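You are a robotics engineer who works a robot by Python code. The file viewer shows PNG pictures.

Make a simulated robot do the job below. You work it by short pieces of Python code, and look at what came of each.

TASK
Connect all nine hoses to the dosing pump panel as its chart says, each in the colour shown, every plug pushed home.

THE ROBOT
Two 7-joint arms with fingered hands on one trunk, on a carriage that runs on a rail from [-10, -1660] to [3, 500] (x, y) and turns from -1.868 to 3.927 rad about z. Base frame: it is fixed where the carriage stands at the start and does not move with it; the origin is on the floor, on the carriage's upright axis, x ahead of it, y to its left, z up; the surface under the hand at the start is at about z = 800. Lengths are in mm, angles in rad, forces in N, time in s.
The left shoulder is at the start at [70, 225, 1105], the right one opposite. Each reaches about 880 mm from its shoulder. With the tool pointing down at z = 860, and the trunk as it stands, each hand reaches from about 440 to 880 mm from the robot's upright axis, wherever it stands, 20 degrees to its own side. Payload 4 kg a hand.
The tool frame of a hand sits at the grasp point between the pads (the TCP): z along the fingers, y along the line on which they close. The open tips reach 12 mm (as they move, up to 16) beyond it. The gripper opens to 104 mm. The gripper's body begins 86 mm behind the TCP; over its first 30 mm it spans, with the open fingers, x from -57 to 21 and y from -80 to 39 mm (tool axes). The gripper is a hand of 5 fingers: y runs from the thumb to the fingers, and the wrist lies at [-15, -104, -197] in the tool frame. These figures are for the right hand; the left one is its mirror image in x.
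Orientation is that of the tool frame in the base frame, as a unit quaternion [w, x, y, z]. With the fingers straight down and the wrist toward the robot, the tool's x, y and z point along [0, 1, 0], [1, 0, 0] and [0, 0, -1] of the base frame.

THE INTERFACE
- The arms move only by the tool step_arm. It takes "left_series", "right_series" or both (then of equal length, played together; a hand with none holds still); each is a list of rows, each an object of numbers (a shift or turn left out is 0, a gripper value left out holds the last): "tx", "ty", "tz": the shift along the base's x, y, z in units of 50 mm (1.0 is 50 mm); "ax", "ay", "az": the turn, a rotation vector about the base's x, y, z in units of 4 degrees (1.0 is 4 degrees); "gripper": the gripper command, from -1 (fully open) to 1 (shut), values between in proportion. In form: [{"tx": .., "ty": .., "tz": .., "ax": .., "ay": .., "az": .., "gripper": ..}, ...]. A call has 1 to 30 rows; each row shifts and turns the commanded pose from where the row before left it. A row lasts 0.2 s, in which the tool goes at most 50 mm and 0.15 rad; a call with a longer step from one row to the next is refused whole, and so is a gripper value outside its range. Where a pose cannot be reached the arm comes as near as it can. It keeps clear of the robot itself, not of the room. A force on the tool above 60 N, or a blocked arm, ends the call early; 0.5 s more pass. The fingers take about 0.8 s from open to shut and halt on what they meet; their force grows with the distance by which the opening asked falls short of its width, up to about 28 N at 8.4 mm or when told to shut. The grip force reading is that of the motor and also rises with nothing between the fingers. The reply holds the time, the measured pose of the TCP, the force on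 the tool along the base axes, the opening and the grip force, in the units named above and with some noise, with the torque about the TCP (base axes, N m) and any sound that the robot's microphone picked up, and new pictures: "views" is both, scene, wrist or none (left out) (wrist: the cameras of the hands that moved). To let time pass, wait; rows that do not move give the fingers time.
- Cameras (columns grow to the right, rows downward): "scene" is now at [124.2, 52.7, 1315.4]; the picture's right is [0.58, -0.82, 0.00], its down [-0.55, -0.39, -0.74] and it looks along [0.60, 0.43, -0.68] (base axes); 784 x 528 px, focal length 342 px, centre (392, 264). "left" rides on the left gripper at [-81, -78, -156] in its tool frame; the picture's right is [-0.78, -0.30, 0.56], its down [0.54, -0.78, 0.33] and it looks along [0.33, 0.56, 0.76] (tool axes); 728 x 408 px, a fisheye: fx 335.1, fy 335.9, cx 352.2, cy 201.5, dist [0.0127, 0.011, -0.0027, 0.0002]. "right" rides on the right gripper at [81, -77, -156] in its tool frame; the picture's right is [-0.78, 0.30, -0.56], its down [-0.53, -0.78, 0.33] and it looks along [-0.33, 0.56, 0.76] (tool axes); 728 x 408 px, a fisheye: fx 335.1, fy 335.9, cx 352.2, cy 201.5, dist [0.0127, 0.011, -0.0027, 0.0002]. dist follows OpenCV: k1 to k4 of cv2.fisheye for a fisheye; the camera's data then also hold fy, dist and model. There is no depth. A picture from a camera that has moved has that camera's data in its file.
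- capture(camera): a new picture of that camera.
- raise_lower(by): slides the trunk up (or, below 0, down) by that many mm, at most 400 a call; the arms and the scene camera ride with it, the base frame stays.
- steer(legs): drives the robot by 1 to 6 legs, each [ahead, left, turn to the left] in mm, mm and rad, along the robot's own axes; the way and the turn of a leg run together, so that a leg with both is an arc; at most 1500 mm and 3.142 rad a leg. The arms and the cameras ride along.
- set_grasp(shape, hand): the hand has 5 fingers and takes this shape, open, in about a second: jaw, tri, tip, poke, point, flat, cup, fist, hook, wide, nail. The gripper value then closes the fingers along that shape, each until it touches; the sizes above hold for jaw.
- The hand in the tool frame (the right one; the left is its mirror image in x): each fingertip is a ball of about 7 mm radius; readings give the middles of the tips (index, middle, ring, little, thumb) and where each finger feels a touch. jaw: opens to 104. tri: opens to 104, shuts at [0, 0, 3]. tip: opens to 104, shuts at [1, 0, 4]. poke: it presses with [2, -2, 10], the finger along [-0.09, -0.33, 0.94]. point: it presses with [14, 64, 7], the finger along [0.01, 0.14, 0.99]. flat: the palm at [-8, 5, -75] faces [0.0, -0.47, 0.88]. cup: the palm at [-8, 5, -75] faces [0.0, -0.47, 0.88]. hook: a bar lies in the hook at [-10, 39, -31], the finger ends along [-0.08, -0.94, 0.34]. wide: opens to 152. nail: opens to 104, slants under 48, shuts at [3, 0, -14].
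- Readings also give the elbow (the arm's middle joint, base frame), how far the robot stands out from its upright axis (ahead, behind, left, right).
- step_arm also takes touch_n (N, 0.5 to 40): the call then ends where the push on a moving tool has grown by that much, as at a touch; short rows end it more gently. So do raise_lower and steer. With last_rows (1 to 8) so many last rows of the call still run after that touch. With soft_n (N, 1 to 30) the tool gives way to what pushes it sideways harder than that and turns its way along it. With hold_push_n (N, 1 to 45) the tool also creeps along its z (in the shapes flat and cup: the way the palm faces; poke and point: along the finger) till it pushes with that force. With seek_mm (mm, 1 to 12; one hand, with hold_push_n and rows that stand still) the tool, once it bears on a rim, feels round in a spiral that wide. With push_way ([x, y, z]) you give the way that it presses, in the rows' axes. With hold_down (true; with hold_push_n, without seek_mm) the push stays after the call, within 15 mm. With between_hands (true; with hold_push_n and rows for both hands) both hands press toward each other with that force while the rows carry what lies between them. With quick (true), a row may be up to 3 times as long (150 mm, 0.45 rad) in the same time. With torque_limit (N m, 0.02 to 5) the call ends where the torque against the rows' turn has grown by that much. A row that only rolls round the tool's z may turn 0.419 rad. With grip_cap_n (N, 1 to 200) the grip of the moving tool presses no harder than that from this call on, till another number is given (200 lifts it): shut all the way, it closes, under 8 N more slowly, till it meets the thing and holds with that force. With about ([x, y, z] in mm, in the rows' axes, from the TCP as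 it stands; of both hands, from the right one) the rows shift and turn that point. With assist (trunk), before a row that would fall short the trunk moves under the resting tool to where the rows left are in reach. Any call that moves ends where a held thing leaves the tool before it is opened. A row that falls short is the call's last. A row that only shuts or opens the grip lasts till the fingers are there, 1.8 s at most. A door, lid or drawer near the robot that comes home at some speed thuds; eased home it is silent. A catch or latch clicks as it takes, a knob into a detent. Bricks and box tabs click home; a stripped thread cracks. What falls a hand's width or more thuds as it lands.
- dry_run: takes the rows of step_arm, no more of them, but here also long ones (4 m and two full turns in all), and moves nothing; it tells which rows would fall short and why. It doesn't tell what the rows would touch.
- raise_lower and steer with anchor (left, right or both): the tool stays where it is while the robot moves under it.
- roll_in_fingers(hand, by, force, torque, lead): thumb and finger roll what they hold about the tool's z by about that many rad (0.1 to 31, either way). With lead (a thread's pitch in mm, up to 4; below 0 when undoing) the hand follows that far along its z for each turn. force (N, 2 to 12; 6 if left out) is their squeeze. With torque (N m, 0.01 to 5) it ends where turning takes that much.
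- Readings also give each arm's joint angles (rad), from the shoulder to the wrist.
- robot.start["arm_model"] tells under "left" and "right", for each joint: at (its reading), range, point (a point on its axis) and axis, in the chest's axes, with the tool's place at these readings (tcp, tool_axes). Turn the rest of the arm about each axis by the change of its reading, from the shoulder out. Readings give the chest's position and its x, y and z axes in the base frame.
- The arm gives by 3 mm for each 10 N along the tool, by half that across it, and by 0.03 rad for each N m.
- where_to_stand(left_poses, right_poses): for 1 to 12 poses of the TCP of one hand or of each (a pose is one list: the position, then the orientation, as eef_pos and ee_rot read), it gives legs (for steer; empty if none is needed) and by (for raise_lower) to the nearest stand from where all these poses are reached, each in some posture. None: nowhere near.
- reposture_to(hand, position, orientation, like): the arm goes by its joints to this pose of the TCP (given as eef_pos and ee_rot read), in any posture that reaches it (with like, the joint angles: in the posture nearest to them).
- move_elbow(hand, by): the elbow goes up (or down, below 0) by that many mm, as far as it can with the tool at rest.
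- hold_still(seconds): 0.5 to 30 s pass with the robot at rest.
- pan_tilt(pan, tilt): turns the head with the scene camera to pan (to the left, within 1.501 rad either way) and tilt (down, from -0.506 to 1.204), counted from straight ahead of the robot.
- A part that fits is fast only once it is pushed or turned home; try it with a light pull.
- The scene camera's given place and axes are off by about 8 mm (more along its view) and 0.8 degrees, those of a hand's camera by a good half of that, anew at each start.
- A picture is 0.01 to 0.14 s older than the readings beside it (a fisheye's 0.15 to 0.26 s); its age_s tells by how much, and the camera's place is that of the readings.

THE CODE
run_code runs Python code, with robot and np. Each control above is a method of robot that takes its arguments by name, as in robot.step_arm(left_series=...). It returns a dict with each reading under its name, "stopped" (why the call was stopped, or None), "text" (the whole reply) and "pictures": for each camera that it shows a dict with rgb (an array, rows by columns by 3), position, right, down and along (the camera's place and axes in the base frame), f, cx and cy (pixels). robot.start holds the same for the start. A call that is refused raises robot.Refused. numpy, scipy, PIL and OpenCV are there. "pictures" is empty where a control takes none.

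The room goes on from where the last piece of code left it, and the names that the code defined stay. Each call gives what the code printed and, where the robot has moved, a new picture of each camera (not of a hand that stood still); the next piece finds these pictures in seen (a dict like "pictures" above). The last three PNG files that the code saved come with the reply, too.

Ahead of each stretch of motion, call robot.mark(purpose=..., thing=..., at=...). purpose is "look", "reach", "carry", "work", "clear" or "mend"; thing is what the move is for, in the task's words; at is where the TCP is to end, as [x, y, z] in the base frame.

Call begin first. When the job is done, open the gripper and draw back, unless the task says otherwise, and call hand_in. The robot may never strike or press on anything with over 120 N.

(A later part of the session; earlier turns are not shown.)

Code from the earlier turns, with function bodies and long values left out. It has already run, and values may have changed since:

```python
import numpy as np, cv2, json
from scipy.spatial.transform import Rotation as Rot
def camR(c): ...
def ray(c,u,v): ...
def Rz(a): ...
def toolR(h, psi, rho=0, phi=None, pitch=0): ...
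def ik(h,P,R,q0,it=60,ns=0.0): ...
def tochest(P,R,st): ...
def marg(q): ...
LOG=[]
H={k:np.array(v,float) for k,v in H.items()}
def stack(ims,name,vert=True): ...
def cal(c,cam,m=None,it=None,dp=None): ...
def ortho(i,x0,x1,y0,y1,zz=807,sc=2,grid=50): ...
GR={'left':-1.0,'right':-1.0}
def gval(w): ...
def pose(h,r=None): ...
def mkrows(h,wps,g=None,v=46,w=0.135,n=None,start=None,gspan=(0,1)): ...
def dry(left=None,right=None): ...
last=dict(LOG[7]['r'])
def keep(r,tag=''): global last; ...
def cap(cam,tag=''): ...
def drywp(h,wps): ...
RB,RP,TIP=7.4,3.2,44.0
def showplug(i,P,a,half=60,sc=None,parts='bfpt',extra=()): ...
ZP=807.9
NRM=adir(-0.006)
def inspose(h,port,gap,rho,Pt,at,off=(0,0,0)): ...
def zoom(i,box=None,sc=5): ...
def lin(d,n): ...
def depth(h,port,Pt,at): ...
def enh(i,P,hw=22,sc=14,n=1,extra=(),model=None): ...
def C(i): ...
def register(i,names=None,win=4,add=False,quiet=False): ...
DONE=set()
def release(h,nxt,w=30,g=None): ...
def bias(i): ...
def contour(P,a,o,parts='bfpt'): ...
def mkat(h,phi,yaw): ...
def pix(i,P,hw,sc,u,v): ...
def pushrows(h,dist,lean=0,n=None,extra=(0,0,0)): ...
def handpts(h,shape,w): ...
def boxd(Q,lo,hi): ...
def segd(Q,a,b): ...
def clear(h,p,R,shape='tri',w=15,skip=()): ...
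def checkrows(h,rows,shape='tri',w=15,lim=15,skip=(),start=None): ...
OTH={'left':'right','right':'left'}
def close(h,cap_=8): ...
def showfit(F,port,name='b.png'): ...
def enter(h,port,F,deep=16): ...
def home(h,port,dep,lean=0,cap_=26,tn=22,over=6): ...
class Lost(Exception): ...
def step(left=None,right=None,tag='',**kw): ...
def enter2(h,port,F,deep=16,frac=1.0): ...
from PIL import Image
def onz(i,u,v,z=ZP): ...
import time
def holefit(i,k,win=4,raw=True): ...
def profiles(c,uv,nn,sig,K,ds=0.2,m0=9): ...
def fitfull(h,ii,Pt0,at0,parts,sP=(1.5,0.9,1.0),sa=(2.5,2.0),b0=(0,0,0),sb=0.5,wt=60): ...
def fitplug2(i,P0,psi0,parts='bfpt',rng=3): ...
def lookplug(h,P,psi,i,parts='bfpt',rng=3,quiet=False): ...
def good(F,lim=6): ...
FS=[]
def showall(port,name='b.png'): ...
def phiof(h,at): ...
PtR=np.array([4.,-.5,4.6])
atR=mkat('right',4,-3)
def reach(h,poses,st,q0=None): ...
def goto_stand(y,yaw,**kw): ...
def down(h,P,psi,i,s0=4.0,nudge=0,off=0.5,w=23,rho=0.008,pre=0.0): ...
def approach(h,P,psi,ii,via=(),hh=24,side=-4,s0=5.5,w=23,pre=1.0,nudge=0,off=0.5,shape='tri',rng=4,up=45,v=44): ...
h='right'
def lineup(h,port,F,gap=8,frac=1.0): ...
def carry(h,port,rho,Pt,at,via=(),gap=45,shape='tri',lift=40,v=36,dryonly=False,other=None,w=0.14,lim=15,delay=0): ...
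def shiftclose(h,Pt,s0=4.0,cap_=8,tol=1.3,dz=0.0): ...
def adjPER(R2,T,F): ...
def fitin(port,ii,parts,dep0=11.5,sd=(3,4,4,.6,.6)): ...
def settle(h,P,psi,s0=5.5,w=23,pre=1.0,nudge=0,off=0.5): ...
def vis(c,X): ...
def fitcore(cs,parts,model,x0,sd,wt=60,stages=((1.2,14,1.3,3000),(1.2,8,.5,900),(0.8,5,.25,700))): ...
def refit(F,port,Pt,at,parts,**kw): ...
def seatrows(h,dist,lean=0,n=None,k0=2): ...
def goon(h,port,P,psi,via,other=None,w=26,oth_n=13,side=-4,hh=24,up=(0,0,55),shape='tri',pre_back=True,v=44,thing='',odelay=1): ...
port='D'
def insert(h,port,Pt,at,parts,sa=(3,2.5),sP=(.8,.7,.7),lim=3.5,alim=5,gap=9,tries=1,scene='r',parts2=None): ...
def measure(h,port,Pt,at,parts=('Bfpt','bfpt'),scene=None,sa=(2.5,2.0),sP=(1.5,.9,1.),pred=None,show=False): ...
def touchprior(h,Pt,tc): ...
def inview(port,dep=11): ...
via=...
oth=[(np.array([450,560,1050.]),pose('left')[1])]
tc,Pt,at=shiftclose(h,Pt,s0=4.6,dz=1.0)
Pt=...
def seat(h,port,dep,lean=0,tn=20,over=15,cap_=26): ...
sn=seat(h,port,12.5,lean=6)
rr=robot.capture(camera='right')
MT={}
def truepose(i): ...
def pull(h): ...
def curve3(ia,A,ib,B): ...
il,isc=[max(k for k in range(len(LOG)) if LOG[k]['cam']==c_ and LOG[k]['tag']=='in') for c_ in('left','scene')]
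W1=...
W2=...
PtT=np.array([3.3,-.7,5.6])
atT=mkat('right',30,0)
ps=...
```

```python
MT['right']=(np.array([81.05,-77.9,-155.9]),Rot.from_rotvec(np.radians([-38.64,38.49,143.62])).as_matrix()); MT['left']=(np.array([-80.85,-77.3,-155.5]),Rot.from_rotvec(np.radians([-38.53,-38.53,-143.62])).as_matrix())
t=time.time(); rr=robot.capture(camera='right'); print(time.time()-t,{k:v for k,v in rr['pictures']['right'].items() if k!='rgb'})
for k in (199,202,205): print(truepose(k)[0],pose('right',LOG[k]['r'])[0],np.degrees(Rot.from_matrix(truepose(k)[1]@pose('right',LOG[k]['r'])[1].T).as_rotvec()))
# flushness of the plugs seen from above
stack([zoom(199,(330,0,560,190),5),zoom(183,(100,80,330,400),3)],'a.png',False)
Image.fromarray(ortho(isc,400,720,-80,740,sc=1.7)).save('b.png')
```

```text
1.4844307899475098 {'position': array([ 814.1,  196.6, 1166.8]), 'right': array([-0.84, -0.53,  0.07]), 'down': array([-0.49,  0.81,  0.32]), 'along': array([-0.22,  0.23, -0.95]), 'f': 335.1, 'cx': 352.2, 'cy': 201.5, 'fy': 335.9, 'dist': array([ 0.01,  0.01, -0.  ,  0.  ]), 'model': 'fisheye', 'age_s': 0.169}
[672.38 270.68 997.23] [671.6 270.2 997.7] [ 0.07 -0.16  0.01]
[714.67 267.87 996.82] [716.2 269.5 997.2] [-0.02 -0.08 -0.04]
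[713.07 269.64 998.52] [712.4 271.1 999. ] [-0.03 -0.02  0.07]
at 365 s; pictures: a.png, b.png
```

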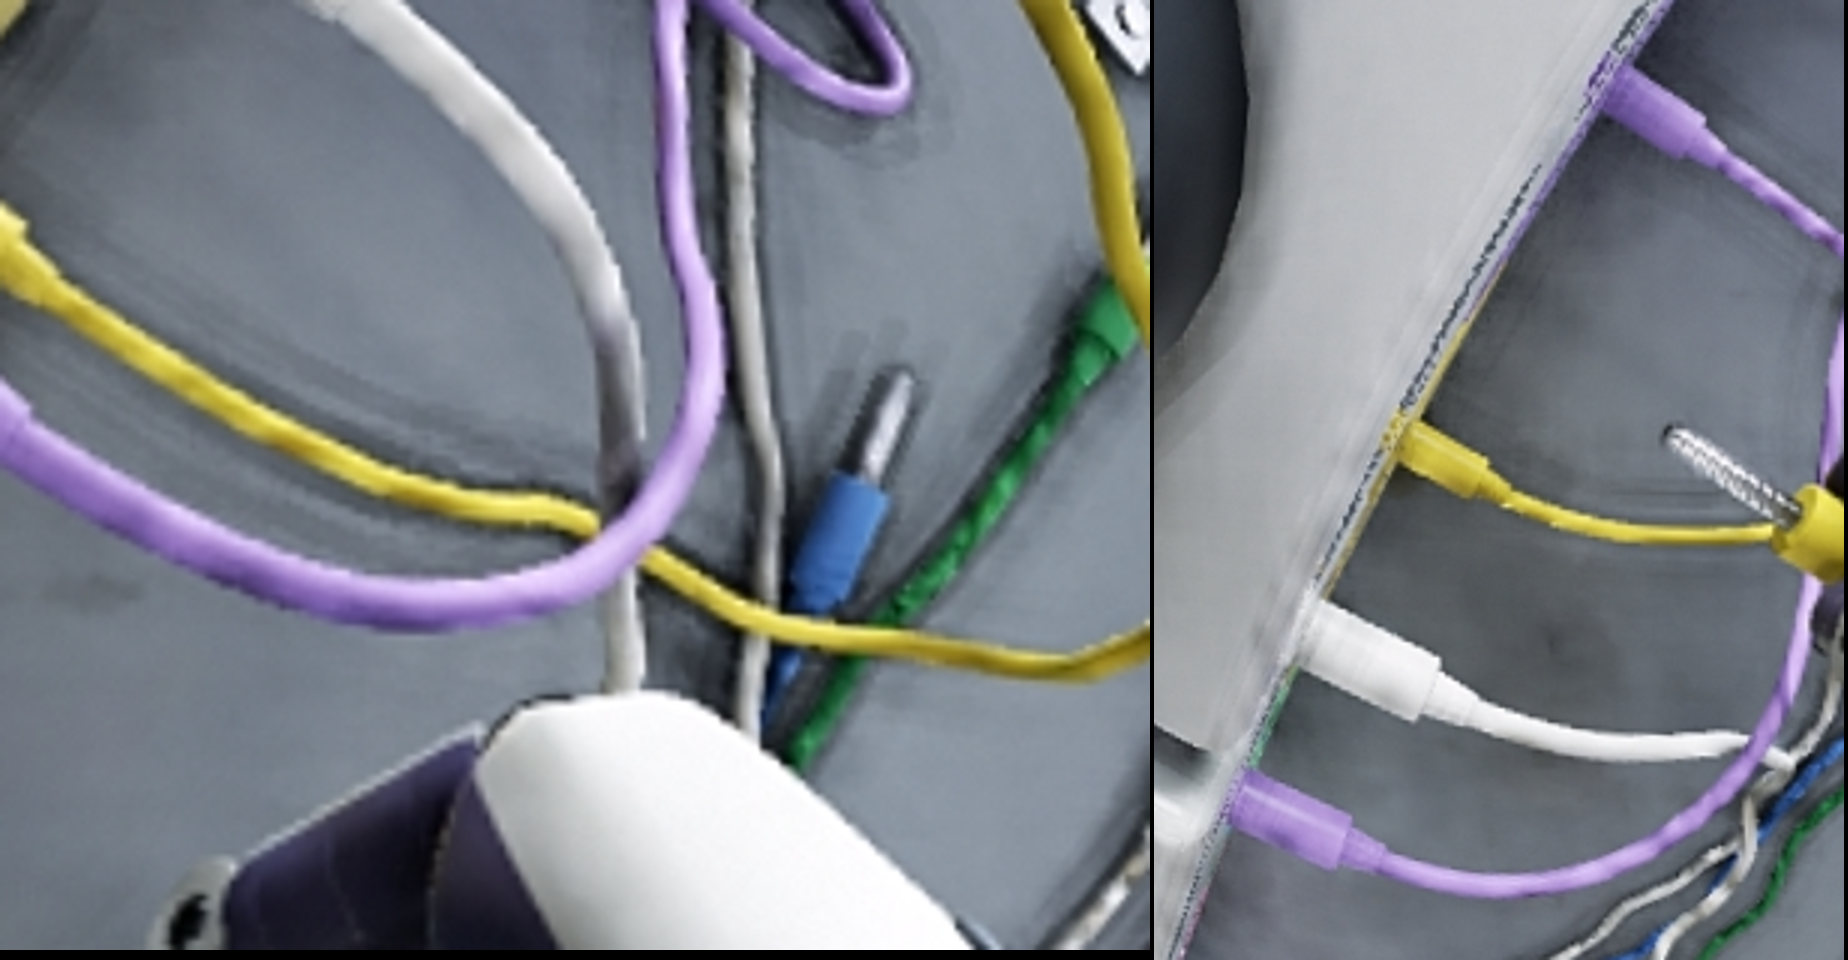

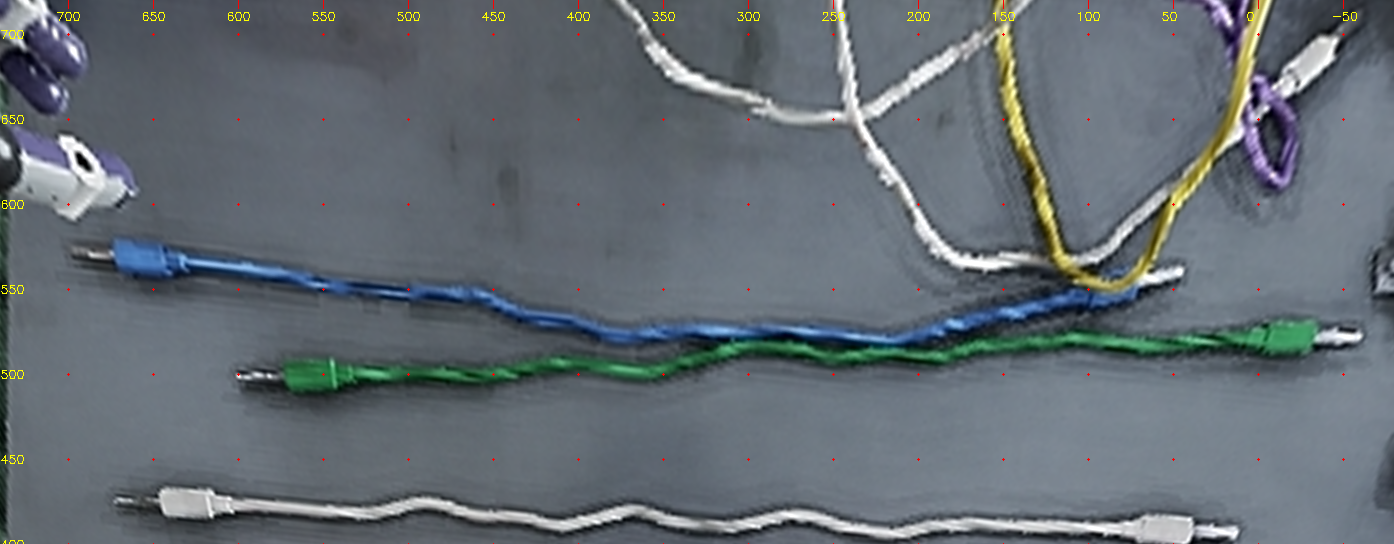

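```python
PHI=np.radians(4)
for rho in (0,-0.05,-0.1,0.03):
    T,Ri=inspose('right','DET',-31,rho,PtR,mkat('right',7,0)); print(rho,{k:x for k,x in clear('right',T,Ri,'tri').items() if x[0]<30},'cam',T+Ri@[82,-87,-163])
ps=[(np.array([565,660,812.]),toolR('right',np.pi/2)),(np.array([500,850,900.]),toolR('right',1.2)),inspose('right','DET',50,0,PtR,atR),inspose('right','DET',-33,0,PtR,mkat('right',7,0))]
for yaw in (0.5,0.7,0.9,1.1,1.3,1.5):
    for z in (1226,1330,1420):
        o,qs=reach('right',ps,(500,yaw,z),q0=[1.0,0.3,-1.3,1.5,0.5,-1.4,1.8]); print(yaw,z,o,qs[2].round(2),qs[3].round(2))
print(robot.where_to_stand(right_poses=[list(T)+list(Rot.from_matrix(R_).as_quat()[[3,0,1,2]]) for T,R_ in ps[2:]])['text'])
```

```text
0 {'panel': (1.0, 0)} cam [ 817.62  746.3  1025.81]
-0.05 {'panel': (1.0, 0)} cam [ 817.68  754.98 1021.26]
-0.1 {'panel': (1.0, 0), 'tray': (29.0, 12)} cam [ 817.73  763.43 1016.29]
0.03 {'panel': (1.0, 0)} cam [ 817.59  740.99 1028.32]
0.5 1226 [ 0.48  0.21 -0.04 -0.19] [ 1.28 -0.19 -1.06  0.06  0.5  -1.76  2.42] [ 1.24  0.04 -1.18  0.44  0.53 -1.83  2.44]
0.5 1330 [ 0.72  0.18 -0.14 -0.3 ] [ 1.   -0.05 -0.84  0.43  0.21 -1.81  2.53] [ 1.04  0.01 -0.88  0.43  0.18 -1.73  2.45]
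0.5 1420 [ 0.63 -0.02 -0.26 -0.41] [ 0.82 -0.1  -0.45  0.47 -0.2  -1.7   2.49] [ 0.88 -0.05 -0.49  0.43 -0.2  -1.63  2.42]
0.7 1226 [ 0.45  0.1   0.06 -0.07] [ 1.22  0.36 -1.38  0.78  0.98 -1.95  2.74] [ 1.3   0.07 -1.13  0.03  0.56 -1.65  2.33]
0.7 1330 [ 0.68  0.23  0.09 -0.18] [ 1.08  0.01 -0.44  0.12 -0.05 -1.64  2.47] [ 1.15  0.06 -0.45  0.03 -0.11 -1.52  2.39]
0.7 1420 [ 0.81  0.33 -0.14 -0.28] [ 0.83  0.09 -0.52  0.43 -0.   -1.68  2.53] [ 0.87  0.16 -0.56  0.43 -0.01 -1.61  2.45]
0.9 1226 [0.48 0.09 0.08 0.17] [ 1.26  0.74 -1.58  1.1   1.26 -1.89  2.92] [ 1.18  0.6  -1.29  0.68  0.88 -1.84  2.57]
0.9 1330 [ 0.67  0.16  0.25 -0.06] [ 0.78 -0.03  0.63  0.8  -1.03 -1.76  2.11] [ 1.09  0.24  0.6   0.08 -1.03 -1.5   2.35]
0.9 1420 [ 0.89  0.39 -0.03 -0.15] [ 0.81  0.18  0.02  0.33 -0.37 -1.58  2.46] [ 0.74  0.28 -0.07  0.51 -0.28 -1.55  2.37]
1.1 1226 [0.4  0.1  0.   0.18] [ 1.16  1.07 -1.51  1.31  1.29 -1.87  3.  ] [ 1.11  0.98 -1.35  0.98  1.07 -1.83  2.71]
1.1 1330 [0.67 0.12 0.36 0.49] [ 0.77 -0.04  1.08  1.06 -1.32 -1.63  1.91] [ 0.88  0.22  1.05  0.63 -1.31 -1.52  2.04]
1.1 1420 [ 0.89  0.36  0.44 -0.11] [ 0.67  0.15  0.83  0.65 -0.99 -1.56  2.22] [ 0.9   0.44  0.74  0.03 -1.   -1.33  2.4 ]
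1.3 1226 [ 0.32  0.08 -0.02  0.24] [ 0.81  1.38 -1.2   1.45  1.33 -1.81  3.  ] [ 0.85  1.3  -1.19  1.15  1.17 -1.76  2.77]
1.3 1330 [0.57 0.08 0.06 0.32] [ 0.39  1.13 -0.77  1.21  1.06 -1.75  2.94] [ 0.58  1.06 -0.87  0.86  0.94 -1.64  2.68]
1.3 1420 [0.82 0.34 0.51 0.09] [ 0.61  0.17  1.23  0.88 -1.16 -1.5   2.04] [ 0.75  0.6   0.91  0.12 -0.98 -1.32  2.34]
1.5 1226 [ 0.24  0.13 -0.03  0.2 ] [ 0.14  1.71 -0.89  1.53  1.61 -1.47  3.  ] [ 0.28  1.6  -0.94  1.23  1.47 -1.51  2.8 ]
1.5 1330 [ 0.14  0.24 -0.02  0.24] [ 0.19  1.44 -0.97  1.3   1.46 -1.42  3.  ] [ 0.23  1.33 -0.88  0.97  1.32 -1.44  2.76]
1.5 1420 [0.37 0.26 0.43 0.45] [ 0.39  0.3   1.26  0.98 -0.91 -1.58  2.  ] [ 0.47  0.59  1.25  0.49 -0.96 -1.37  2.13]
legs: [[57.9, 158.9, 0.0], [0.0, 0.0, 1.047]]
by: -100.0
at 365 s; pictures: scene
```

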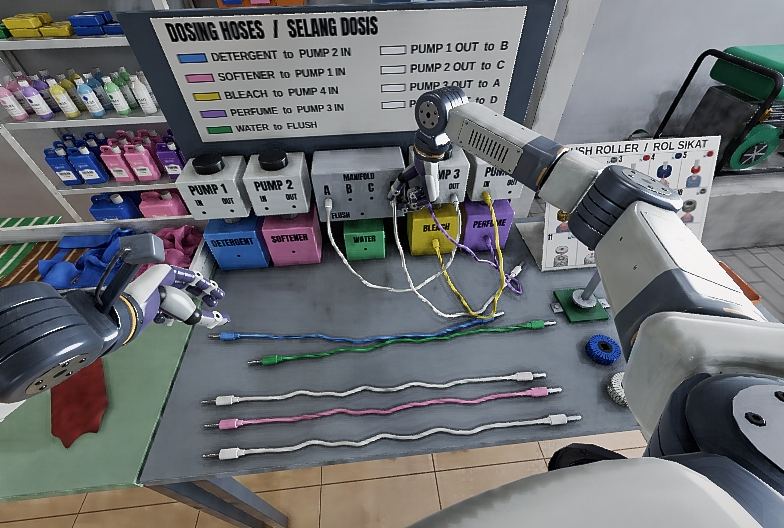

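```python
def follow(h,poses,st,q0,ns=0.15):
    q=np.array(q0,float); q,e,_=ik(h,*tochest(*poses[0],st),q,ns=0.5); ms=[]; qs=[]
    for (T0,R0),(T1,R1) in zip(poses[:-1],poses[1:]):
        m=9
        for t in np.linspace(0,1,7)[1:]:
            Rr=Rot.from_rotvec(Rot.from_matrix(R1@R0.T).as_rotvec()*t).as_matrix()@R0; q,e,pts=ik(h,*tochest(T0+(T1-T0)*t,Rr,st),q,it=22,ns=ns); m=min(m,marg(q) if e<0.01 else -e)
        ms.append(m); qs.append(q.copy())
    return np.round(ms,2),qs,(Rz(st[1])@pts[3]+[0,st[0],st[2]]).round()
ps=[(np.array([568,658,812.]),toolR('right',np.radians(85))),(np.array([545,875,1040.]),toolR('right',np.radians(75),0.1)),(np.array([600,730,920.]),toolR('right',np.radians(25),0.1)),inspose('right','DET',50,0.02,PtR,atR),inspose('right','DET',-33,0.02,PtR,mkat('right',8,0))]
for yaw in (0.8,0.9,1.0,1.1,1.25):
    for z in (1226,1280,1330):
        o,qs,el=follow('right',ps,(497,yaw,z),[1.0,0.3,-1.3,1.5,0.5,-1.4,1.8]); print(yaw,z,o,qs[2].round(2),qs[3].round(2),el)
```

```text
0.8 1226 [0.03 0.04 0.13 0.16] [ 1.31  0.56 -1.65  0.96  1.28 -1.85  2.88] [ 1.27  0.39 -1.47  0.47  0.97 -1.74  2.53] [ 504.  534. 1132.]
0.8 1280 [ 0.01  0.    0.07 -0.02] [ 1.12  0.49 -1.39  0.82  1.02 -1.84  2.8 ] [ 1.17  0.29 -1.25  0.28  0.74 -1.64  2.47] [ 460.  592. 1166.]
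0.8 1330 [ 0.06 -0.04  0.   -0.11] [ 0.9   0.3  -0.74  0.62  0.36 -1.85  2.58] [ 1.12  0.17 -0.75  0.06  0.23 -1.5   2.41] [ 470.  529. 1159.]
0.9 1226 [0.01 0.04 0.06 0.11] [ 1.31  0.74 -1.66  1.1   1.32 -1.84  2.94] [ 1.25  0.63 -1.51  0.72  1.06 -1.77  2.64] [ 533.  512. 1137.]
0.9 1280 [0.   0.   0.1  0.17] [ 1.11  0.67 -1.44  0.98  1.13 -1.83  2.88] [ 1.13  0.51 -1.32  0.51  0.88 -1.69  2.56] [ 510.  538. 1154.]
0.9 1330 [ 0.01 -0.05  0.02 -0.02] [ 0.87  0.53 -0.96  0.81  0.68 -1.86  2.72] [ 1.03  0.38 -0.93  0.3   0.49 -1.59  2.47] [ 468.  602. 1193.]
1.0 1226 [0.01 0.04 0.02 0.06] [ 1.27  0.91 -1.62  1.22  1.32 -1.84  2.98] [ 1.22  0.82 -1.5   0.89  1.11 -1.78  2.71] [ 550.  502. 1143.]
1.0 1280 [0.   0.01 0.07 0.11] [ 1.08  0.84 -1.44  1.1   1.18 -1.81  2.94] [ 1.08  0.73 -1.34  0.73  0.97 -1.71  2.66] [ 533.  520. 1158.]
1.0 1330 [-0.02 -0.03  0.07  0.21] [ 0.85  0.72 -1.08  0.96  0.89 -1.82  2.83] [ 0.97  0.57 -1.05  0.47  0.7  -1.62  2.54] [ 504.  553. 1171.]
1.1 1226 [0.   0.03 0.   0.04] [ 1.2   1.08 -1.55  1.31  1.32 -1.84  3.  ] [ 1.16  1.   -1.45  1.01  1.13 -1.78  2.75] [ 561.  497. 1148.]
1.1 1280 [0.   0.02 0.03 0.07] [ 1.01  1.01 -1.39  1.2   1.22 -1.78  2.97] [ 1.01  0.91 -1.32  0.87  1.03 -1.71  2.71] [ 548.  513. 1166.]
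1.1 1330 [0.   0.   0.1  0.14] [ 0.79  0.89 -1.11  1.07  1.02 -1.78  2.9 ] [ 0.88  0.78 -1.09  0.67  0.85 -1.64  2.63] [ 525.  535. 1175.]
1.25 1226 [ 0.    0.01 -0.02  0.02] [ 0.98  1.31 -1.36  1.42  1.33 -1.81  3.  ] [ 0.97  1.24 -1.29  1.14  1.16 -1.76  2.78] [ 569.  497. 1158.]
1.25 1280 [0.01 0.03 0.   0.03] [ 0.81  1.23 -1.25  1.32  1.27 -1.73  3.  ] [ 0.84  1.15 -1.2   1.01  1.11 -1.67  2.77] [ 561.  512. 1180.]
1.25 1330 [0.04 0.05 0.04 0.07] [ 0.64  1.12 -1.09  1.19  1.16 -1.69  2.97] [ 0.72  1.03 -1.07  0.85  1.01 -1.61  2.72] [ 545.  530. 1193.]
at 365 s; pictures: none, as the robot has not moved
```

```python
def leave(h,port,wps,other=None,w=26,oth_n=None,v=44,odelay=1,outd=22,thing=''):
    p,R=pose(h); out=-R[:,2]; GR0=GR[h]; GR[h]=gval(w)
    wp=[(p+out*outd-NRM*16,R,14),(p+out*(outd+14)-NRM*70,R,35)]+list(wps)
    rows=[dict(gripper=gval(w)),{}]+mkrows(h,wp,v=v); GR[h]=GR0; a={h:rows}
    if other is not None:
        lr=mkrows(OTH[h],other,n=oth_n or len(rows)-odelay); a[OTH[h]]=[{}]*odelay+lr+[{}]*(len(rows)-len(lr)-odelay); rows+=[{}]*(len(a[OTH[h]])-len(rows))
    checkrows(h,rows,last[h+'_shape'],w,lim=15,skip=(port,),start=(p,R)); t=dry(**a)['text']; print(t.split('\n')[0][:200])
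    if 'every row' not in t: return None
    robot.mark(purpose="clear",thing=thing,at=[float(x) for x in wps[-1][0]])
    return step(**a)
h='right'
r=leave(h,'D',[(np.array([560,175,1075.]),toolR(h,np.radians(54),0.1))],thing='white hose plug in MANIFOLD D')
robot.mark(purpose="look",thing="floor left of the robot, before turning",at=[560.,175.,1075.])
keep(robot.pan_tilt(pan=1.45,tilt=0.7),'pt')
```

```text
rows 15 ['n/a'] near: {'panel': (-1.0, 0, 0), '3I': (8.0, 2, 2)}
every row is in reach
right t 369.9 p [554.5, 176.1, 1077.2] F [0.5, 0.3, -0.4] T [0.0, 0.03, 0.01] w 27.8 gf 0.1 q [ 1.44  1.19 -1.23  2.2   1.1  -1.91  1.86] elb [383.4, -99.5, 1215.8] stop: None
    ["right joints allow a turn about the tool's z of: [1.222, -4.538]"]
at 372 s; pictures: scene, right
```

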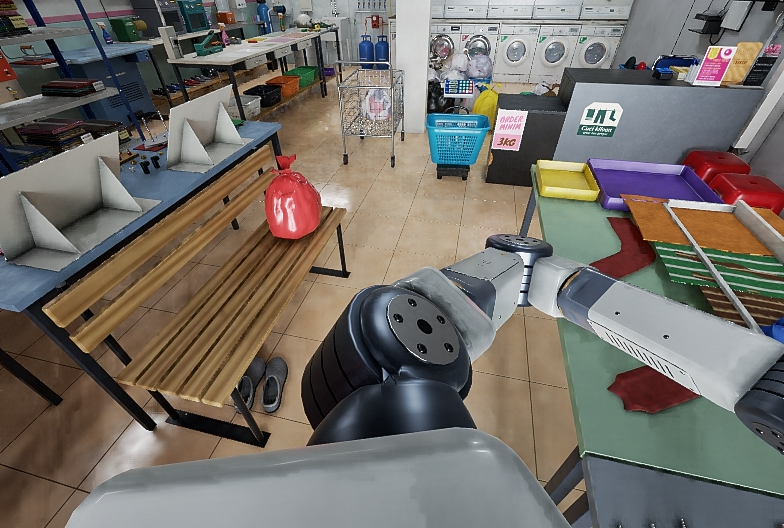

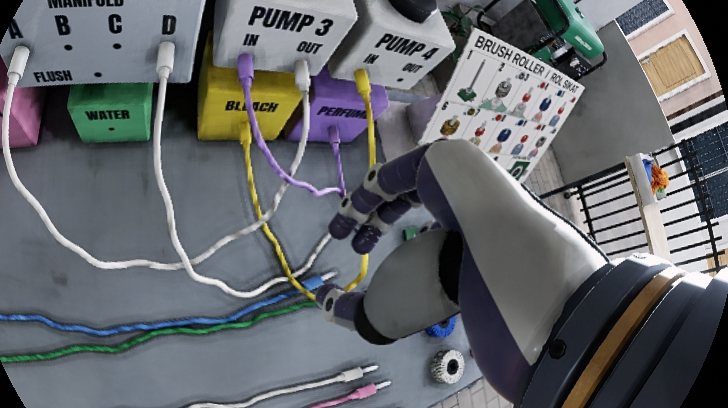

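```python
robot.mark(purpose="reach",thing="left plug of the blue hose",at=[568.,658.,812.])
goto_stand(497,0.88); keep(robot.pan_tilt(pan=-0.75,tilt=0.8),'pt'); isc=len(LOG)-1; register(isc,win=4); ir=cap('right','far'); register(ir,win=6); print(pose('right')[0],pose('left')[0])
P,psi,sc_=fitplug2(ir,np.array([568,658.]),np.radians(85),'bfpt',4); print(P,np.degrees(psi),sc_)
P,psi,sc_=fitplug2(isc,np.array([568,658.]),np.radians(85),'bfpt',4); print(P,np.degrees(psi),sc_)
Image.fromarray(ortho(isc,300,780,200,1000,sc=1.6)).save('a.png')
```

```text
stand [-1.2, 497.0, 0.88] [2.1, 494.4, 1226.6] None
  reg 214 scene ['2I', '2O', 'B', 'C', 'F', '4O', 'DET', 'SOF', 'WAT'] shift [-0.23 -0.12  0.16] rot [-0.06  0.19  0.1 ] rms 0.10
  reg 215 right ['1I', '1O', '2I', 'DET'] shift [-0.81  0.2  -0.33] rot [-0.31 -0.26 -0.14] rms 0.07
[ 557.7  646.4 1075.1] [ 268.   923.1 1050.2]
[567.98 654.78 807.9 ] 81.749023146356 0.48332163519717875
[567.31 654.29 807.9 ] 84.43347122105105 0.4610270512724366
at 377 s; pictures: scene, right, left, a.png
```

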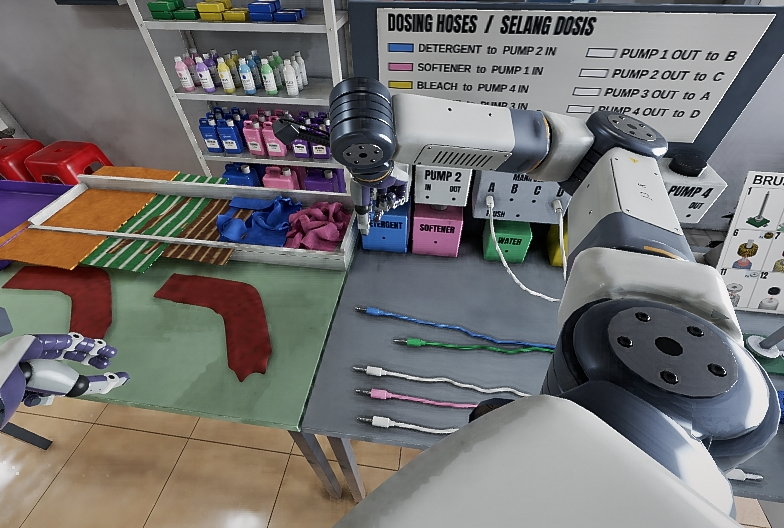

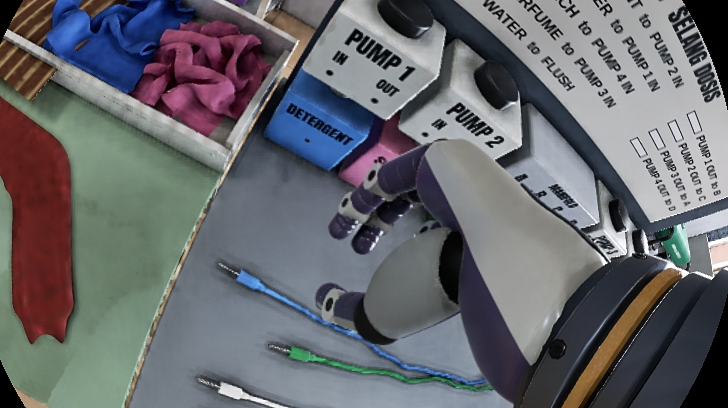

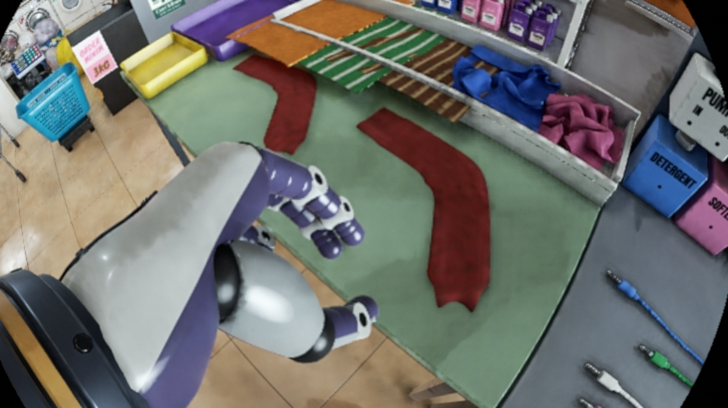

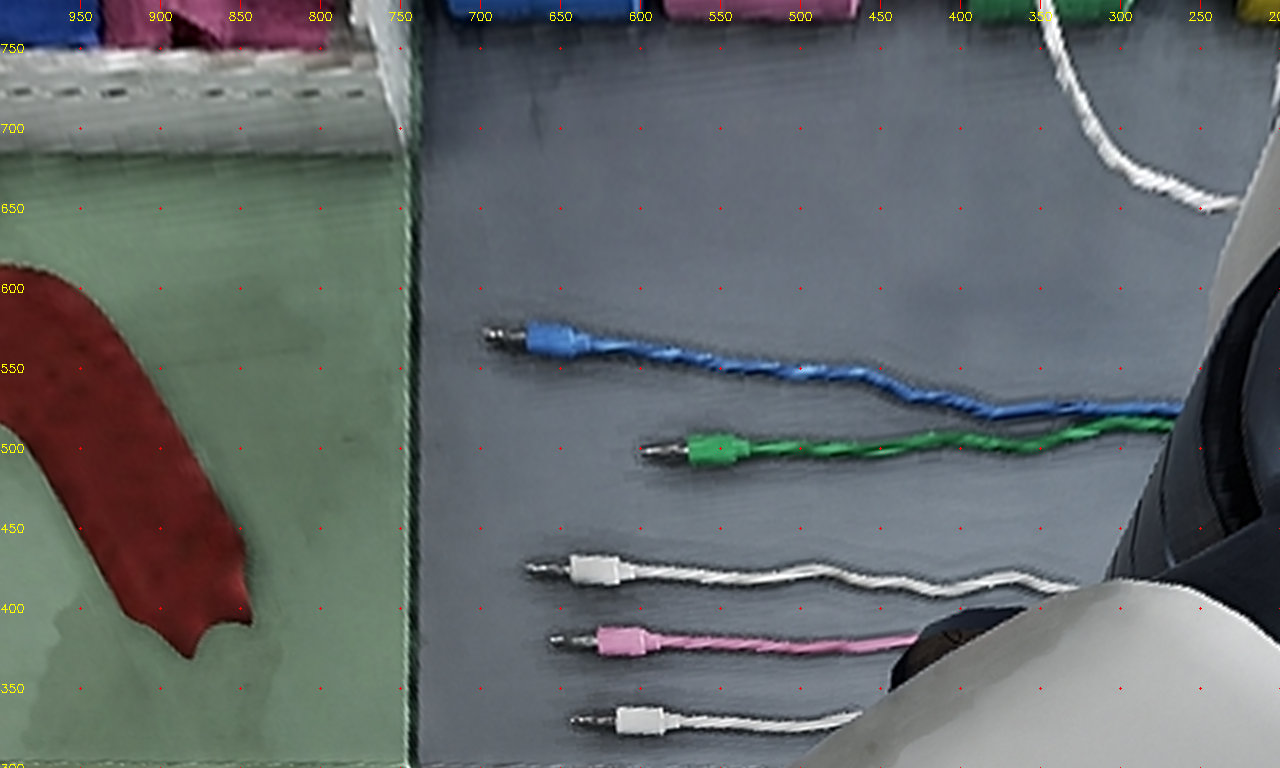

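```python
THING='blue hose plug to DETERGENT'; port='DET'; PHI=np.radians(4)
P,psi,Pt=approach(h,np.array([567.6,654.5,ZP]),np.radians(83),[],s0=6.0)
via=[(np.array([585,760,900.]),toolR(h,np.radians(85),0.15),60),(np.array([580,885,1035.]),toolR(h,np.radians(75),0.45),30),(np.array([610,730,930.]),toolR(h,np.radians(28),0.35),60)]
LV=(np.array([400,890,1010.]),Rz(np.radians(-32))@pose('left')[1]); oth=[LV]
carry(h,port,0.02,PtR,atR,via=via,lift=18,dryonly=True,lim=30,gap=50,other=oth,delay=14)
```

```text
rows 8 ['every row is in reach'] near: {}
right t 379.1 p [561.7, 652.1, 835.8] F [-0.7, -0.1, 0.2] T [-0.01, 0.02, 0.02] w 26.0 gf 0.0 q [ 0.99  1.07 -1.53  2.04  0.5  -1.56  2.15] elb [540.7, 342.6, 1130.8] stop: None
    ["right joints allow a turn about the tool's z of: [1.222, -1.396]"]
  plug [566.92 655.11 807.9 ] psi 86.8 sc 0.40 in tool [ 1.19  4.96 30.3 ] bias [-0.16  0.2   2.22]
right t 380.2 p [567.8, 649.8, 814.1] F [0.7, 0.2, -0.1] T [0.01, 0.01, 0.0] w 22.2 gf 0.1 q [ 0.99  1.08 -1.58  2.    0.47 -1.46  2.12] elb [539.7, 337.6, 1130.4] stop: None
    ["right joints allow a turn about the tool's z of: [1.396, -1.222]"]
right t 381.6 p [568.8, 647.8, 813.0] F [-0.1, -1.0, 0.2] T [0.0, -0.03, -0.03] w 23.8 gf 0.1 q [ 0.99  1.08 -1.58  1.99  0.47 -1.45  2.12] elb [538.7, 337.2, 1126.6] stop: stopped in row 4 (right hand): the force on the tool changed by as much as was asked; the commanded pose now lies on the row's line, as far along as the tool got
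    ['right_touch: [-, [-13.4, 16.2, 12.6], -, -, -]', "right joints allow a turn about the tool's z of: [1.396, -1.396]", "stopped in row 4 (right hand): the force on the tool changed by as much as was asked; the commanded pose now lies on the row's line, as far along as the tool got"]
  plug [567.01 654.88 807.9 ] psi 87.9 sc 0.35 in tool [ 5.34 -1.18  5.29] bias [-0.9   1.35 -0.18]
  at home: {'panel': (-4.0, 21)}
['every row is in reach']
  rows 22 ['every row is in reach'] near: {'panel': (11.0, 22, 21)}
['every row is in reach']
at 382 s; pictures: scene, right, a.png
```

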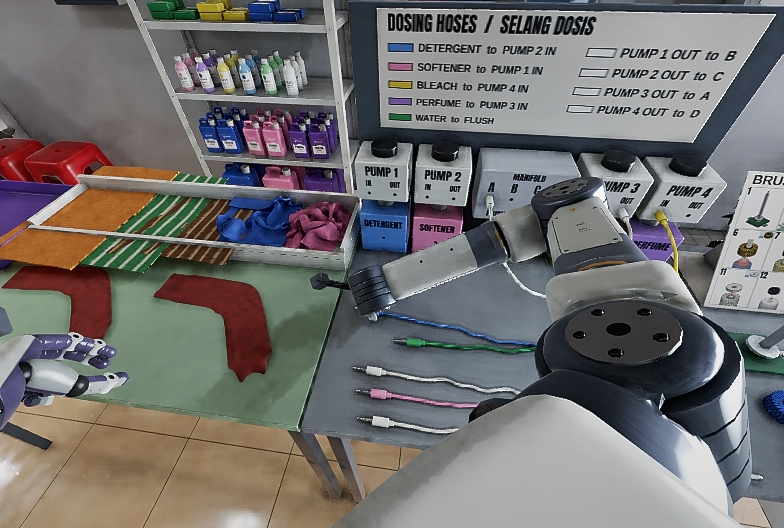

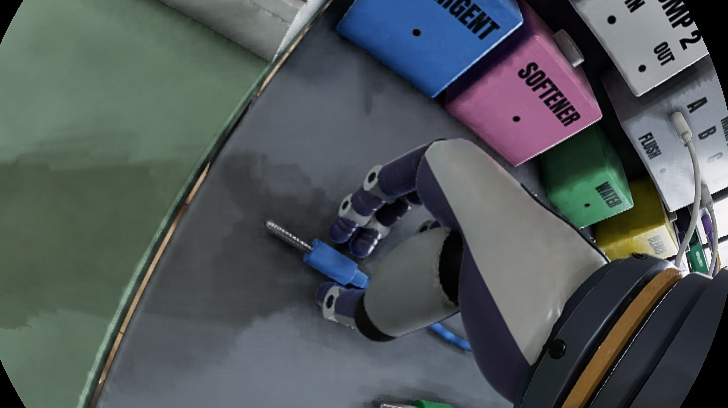

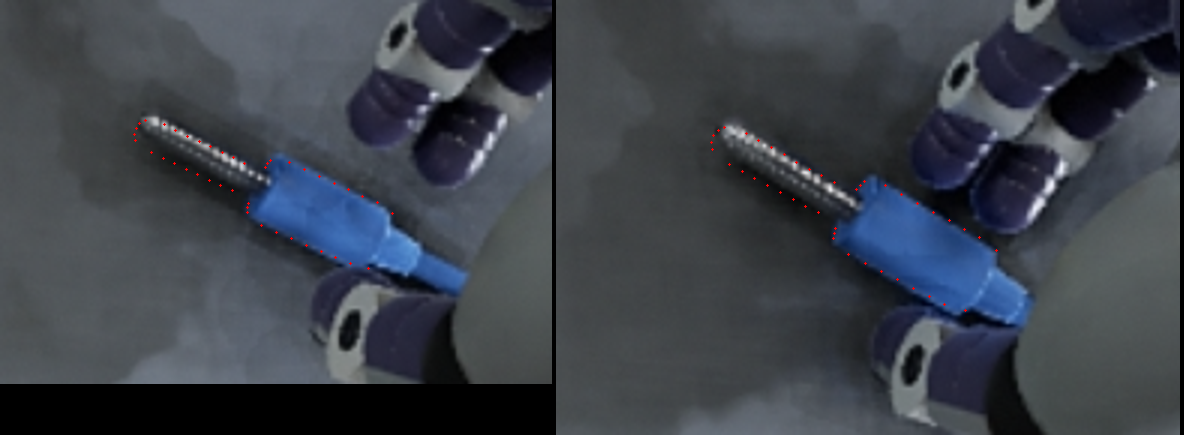

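```python
def measure(h,port,Pt,at,parts=('Bfpt','bfpt'),scene=None,sa=(2.5,2.0),sP=(1.5,.9,1.),pred=None,show=False):
    ii=[cap(h,'m')]+([cap(OTH[h],'m')] if len(parts)>1 else []); parts=list(parts)
    if scene: ii.append(cap('scene','m')); parts.append(scene)
    names=[k for k in H if k not in DONE and np.linalg.norm(H[k]-H[port])<215]
    ob=register(ii[0],names=names,win=7)
    for i in ii[1:]: register(i,names=[k for k in H if k not in DONE and np.linalg.norm(H[k]-H[port])<520],win=2.5,quiet=True)
    b0=np.zeros(3); sb=0.6 if len(ob)>1 else 1.1
    if not ob:
        sb=1.2; p,R=truepose(ii[0]); rd=pose(h)[0]-p; b0=0.5*rd
        if pred is not None: b0=0.45*(pred-p)+0.28*rd; print('  pred-cam',pred-p,'read-cam',rd)
    F=fitfull(h,ii,Pt,at,parts,sP=sP,sa=sa,b0=b0,sb=sb)
    if F['sc'][0]<0.3:
        F2=fitfull(h,ii,Pt,at,parts,sP=(1.5,1.1,.9),sa=(4,4),b0=b0,sb=sb)
        if F2['sc'].sum()>F['sc'].sum()+0.08: F=F2
    F['ii']=ii; F['d']=F['P']+F['a']*TIP-H[port]; F['reg']=bool(ob); F['ae']=np.degrees(F['a']-NRM)[1:]
    print('  t',last['time'],'tip-hole',F['d'],'axis err deg',F['ae'])
    if show: showfit(F,port)
    return F
def adjDET(R2,T,F):
    cy=(T+R2@[82,-87,-163])[1]; d=(cy-746)/165; print('  cam y',cy); return Rot.from_rotvec(NRM*d).as_matrix()@R2
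tc,Pt,at=shiftclose(h,Pt,s0=4.6,dz=1.0); print(tc)
dep=None; FS.clear()
try:
    assert tc and tc[0] and tc[1] and tc[4]
    Pt=touchprior(h,Pt,tc); at=mkat(h,3,-1)
    r=carry(h,port,0.02,Pt,at,via=via,lift=18,other=oth,delay=14,gap=50)
    if r is not None and not r['stopped']:
        F=measure(h,port,Pt,at,('Bfpt','bfpt'),sa=(3,2.5),sP=(.8,.7,.7),scene='r'); FS.append(F)
finally: showall(port)
```

```text
right t 383.2 p [568.5, 648.4, 812.1] F [1.5, 0.3, 2.1] T [-0.02, 0.03, 0.04] w 11.3 gf 8.3 q [ 0.98  1.08 -1.58  1.99  0.47 -1.45  2.12] elb [538.7, 337.2, 1126.6] stop: None
    ['right_touch: [[9.0, 8.0, 4.1], [-9.1, 8.2, 6.6], -, -, [-0.4, -6.4, 4.6]]', "right joints allow a turn about the tool's z of: [1.396, -1.396]"]
  held [5.57 0.48 4.95] [ 1.   -0.03  0.07] s 5.9 sc 0.36
[[9.0, 8.0, 4.1], [-9.1, 8.2, 6.6], None, None, [-0.4, -6.4, 4.6]]
left t 388.2 p [400.0, 889.8, 1009.1] F [0.2, -0.1, 1.1] T [-0.02, -0.02, 0.01] w 30.9 gf 0.0 q [ 1.11  0.47 -1.15  1.73  1.09 -1.    0.92] elb [-53.9, 998.6, 1095.2] stop: None
    ['right_touch: [[9.3, 7.6, 4.0], [-7.1, 7.0, 5.1], -, -, [0.4, -7.3, 3.9]]', "left joints allow a turn about the tool's z of: [2.443, -2.793]", "right joints allow a turn about the tool's z of: [0.175, -2.618]"]
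right t 388.2 p [673.0, 660.4, 853.3] F [-0.1, -0.3, 0.7] T [0.0, -0.02, 0.01] w 9.8 gf 5.6 q [ 1.12  0.71 -1.31  1.11  1.06 -1.97  2.85] elb [534.0, 467.3, 1116.5] stop: None
    ['right_touch: [[9.3, 7.6, 4.0], [-7.1, 7.0, 5.1], -, -, [0.4, -7.3, 3.9]]', "left joints allow a turn about the tool's z of: [2.443, -2.793]", "right joints allow a turn about the tool's z of: [0.175, -2.618]"]
  reg 219 right ['DET', 'SOF'] shift [ 1.97  0.24 -0.45] rot [ 0.22 -0.73 -0.28] rms 0.05
  fit [ 6.09 -0.06  4.31  7.1   4.6   0.14  0.48  0.08] sc [0.39 0.26 0.34]
  t 388.2 tip-hole [-49.75  -2.76  -3.39] axis err deg [-5.13 -3.92]
at 389 s; pictures: scene, right, left, b.png
```

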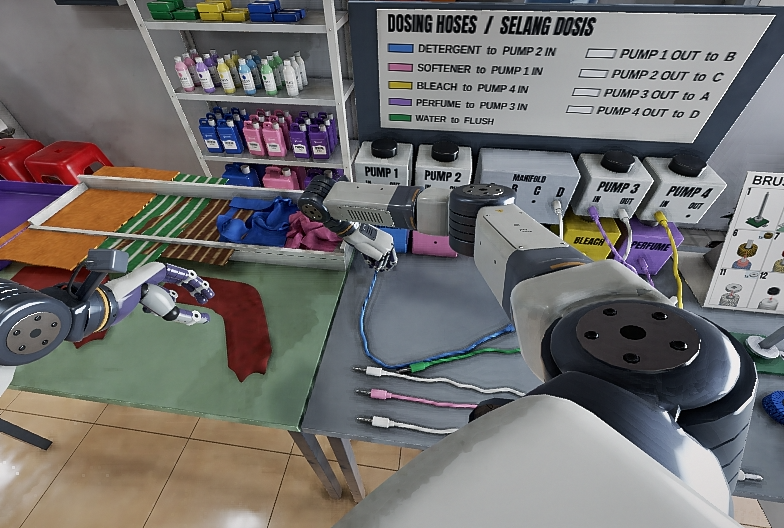

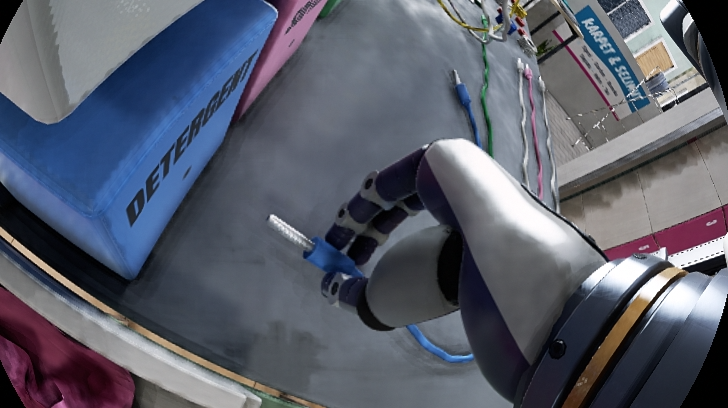

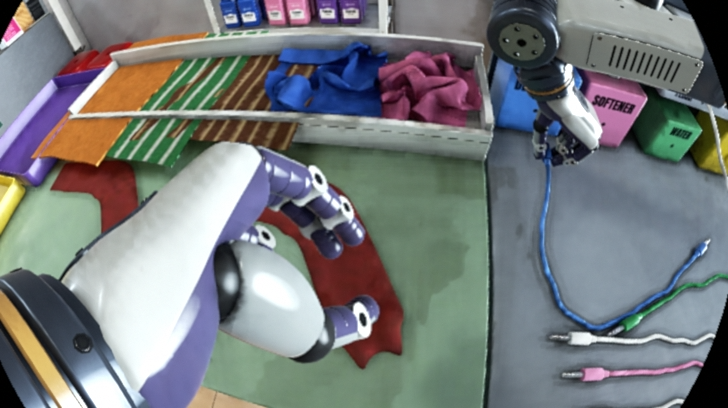

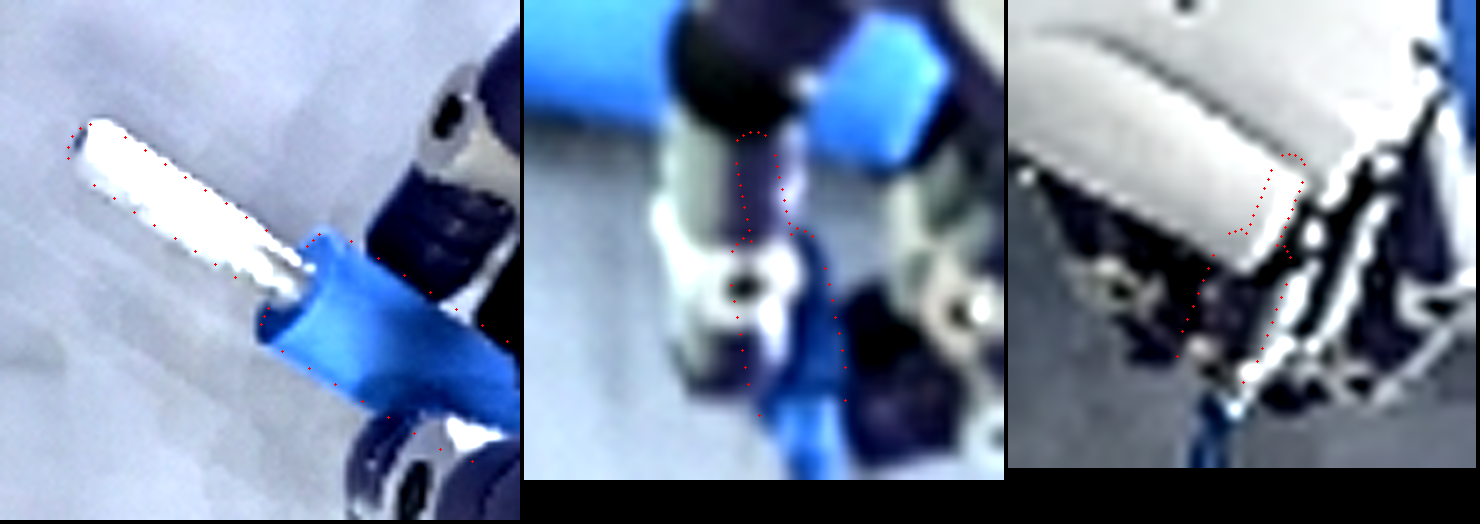

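```python
_contour2=contour
def contour(P,a,o,parts='bfpt'):
    X,N,W=_contour2(P,a,o,parts)
    if 'F' in parts:
        v=o-P; sv=v@a; v=v-sv*a; v/=np.linalg.norm(v); n=np.cross(a,v); X=list(X);N=list(N);W=list(W)
        for an in(-0.9,-0.7,-0.5,-0.25,0,0.25,0.5,0.7,0.9):
            m=n*np.sin(an)+v*np.cos(an); X.append(P+a*14+RB*m); N.append(-a*np.cos(an)+0.35*n*np.sin(an)); W.append(1.3)
    return np.array(X),np.array(N),np.array(W,float)
ims=[]
for k,pt,tr in ((142,[5,-.5,4],'3?'),(141,[4.7,0,4.5],'4 table'),(177,[3.2,-2,4.3],'?'),(183,[3.4,-2,4.4],'-1.2'),(199,[2.8,-.5,4.5],'1.9'),(198,[3,.5,4.5],'4 table'),(218,[5.6,.4,4.6],'4 table'),(219,[5.8,0,4.3],'now')):
    print(k,LOG[k]['cam'],LOG[k]['tag'],tr,end=' ')
    if LOG[k]['cam']!='right': print(); continue
    G=fitfull('right',[k],np.array(pt,float),mkat('right',2,0),['BfFpt'],sP=(1.2,.9,.4),sa=(5,4))
    if k in(183,199,219): ims.append(enh(k,G['P']+G['a']*18,42,7,model=None)); ims[-1]=showplug(k,G['P'],G['a'],half=28,parts='BfFpt')
stack(ims,'a.png',False)
for T_,hd in (((540,960,950),-13),((560,930,960),-13),((520,990,930),-18)):
    drywp('left',[(np.array(T_,float),Rz(np.radians(hd))@pose('left')[1])])
```

```text
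142 right m 3?   fit [ 5.91 -0.84  4.02  2.95  1.89  0.02  0.03 -0.03] sc [0.39]
141 right shut 4 table   fit [ 4.91  0.45  4.45  2.39 -2.74  0.   -0.   -0.01] sc [0.28]
177 right m ?   fit [ 3.6  -2.12  4.39  3.1   0.3   0.   -0.   -0.01] sc [0.36]
183 right m -1.2   fit [ 3.61 -1.88  4.52  0.05  0.77  0.01 -0.    0.01] sc [0.33]
199 right m 1.9   fit [ 2.9  -0.68  4.45  3.53  0.96 -0.03 -0.02 -0.01] sc [0.43]
198 right shut 4 table   fit [ 2.72  0.41  4.51  1.56 -0.15 -0.04 -0.   -0.  ] sc [0.36]
218 right shut 4 table   fit [ 5.69  0.4   4.56  2.83 -2.32  0.02 -0.   -0.01] sc [0.33]
219 right m now   fit [ 6.31 -0.75  4.23  0.67  2.49 -0.01  0.02 -0.01] sc [0.41]
['every row is in reach']
['every row is in reach']
['left hand would fall short: row 1 (row 1: the arm is stretched; short by 7.0 mm and 0.017 rad; the last pose is in reach with the trunk moved by -50.0 mm; with assist the robot looks for a place from which the rows are in reach)']
at 393 s; pictures: scene, a.png
```

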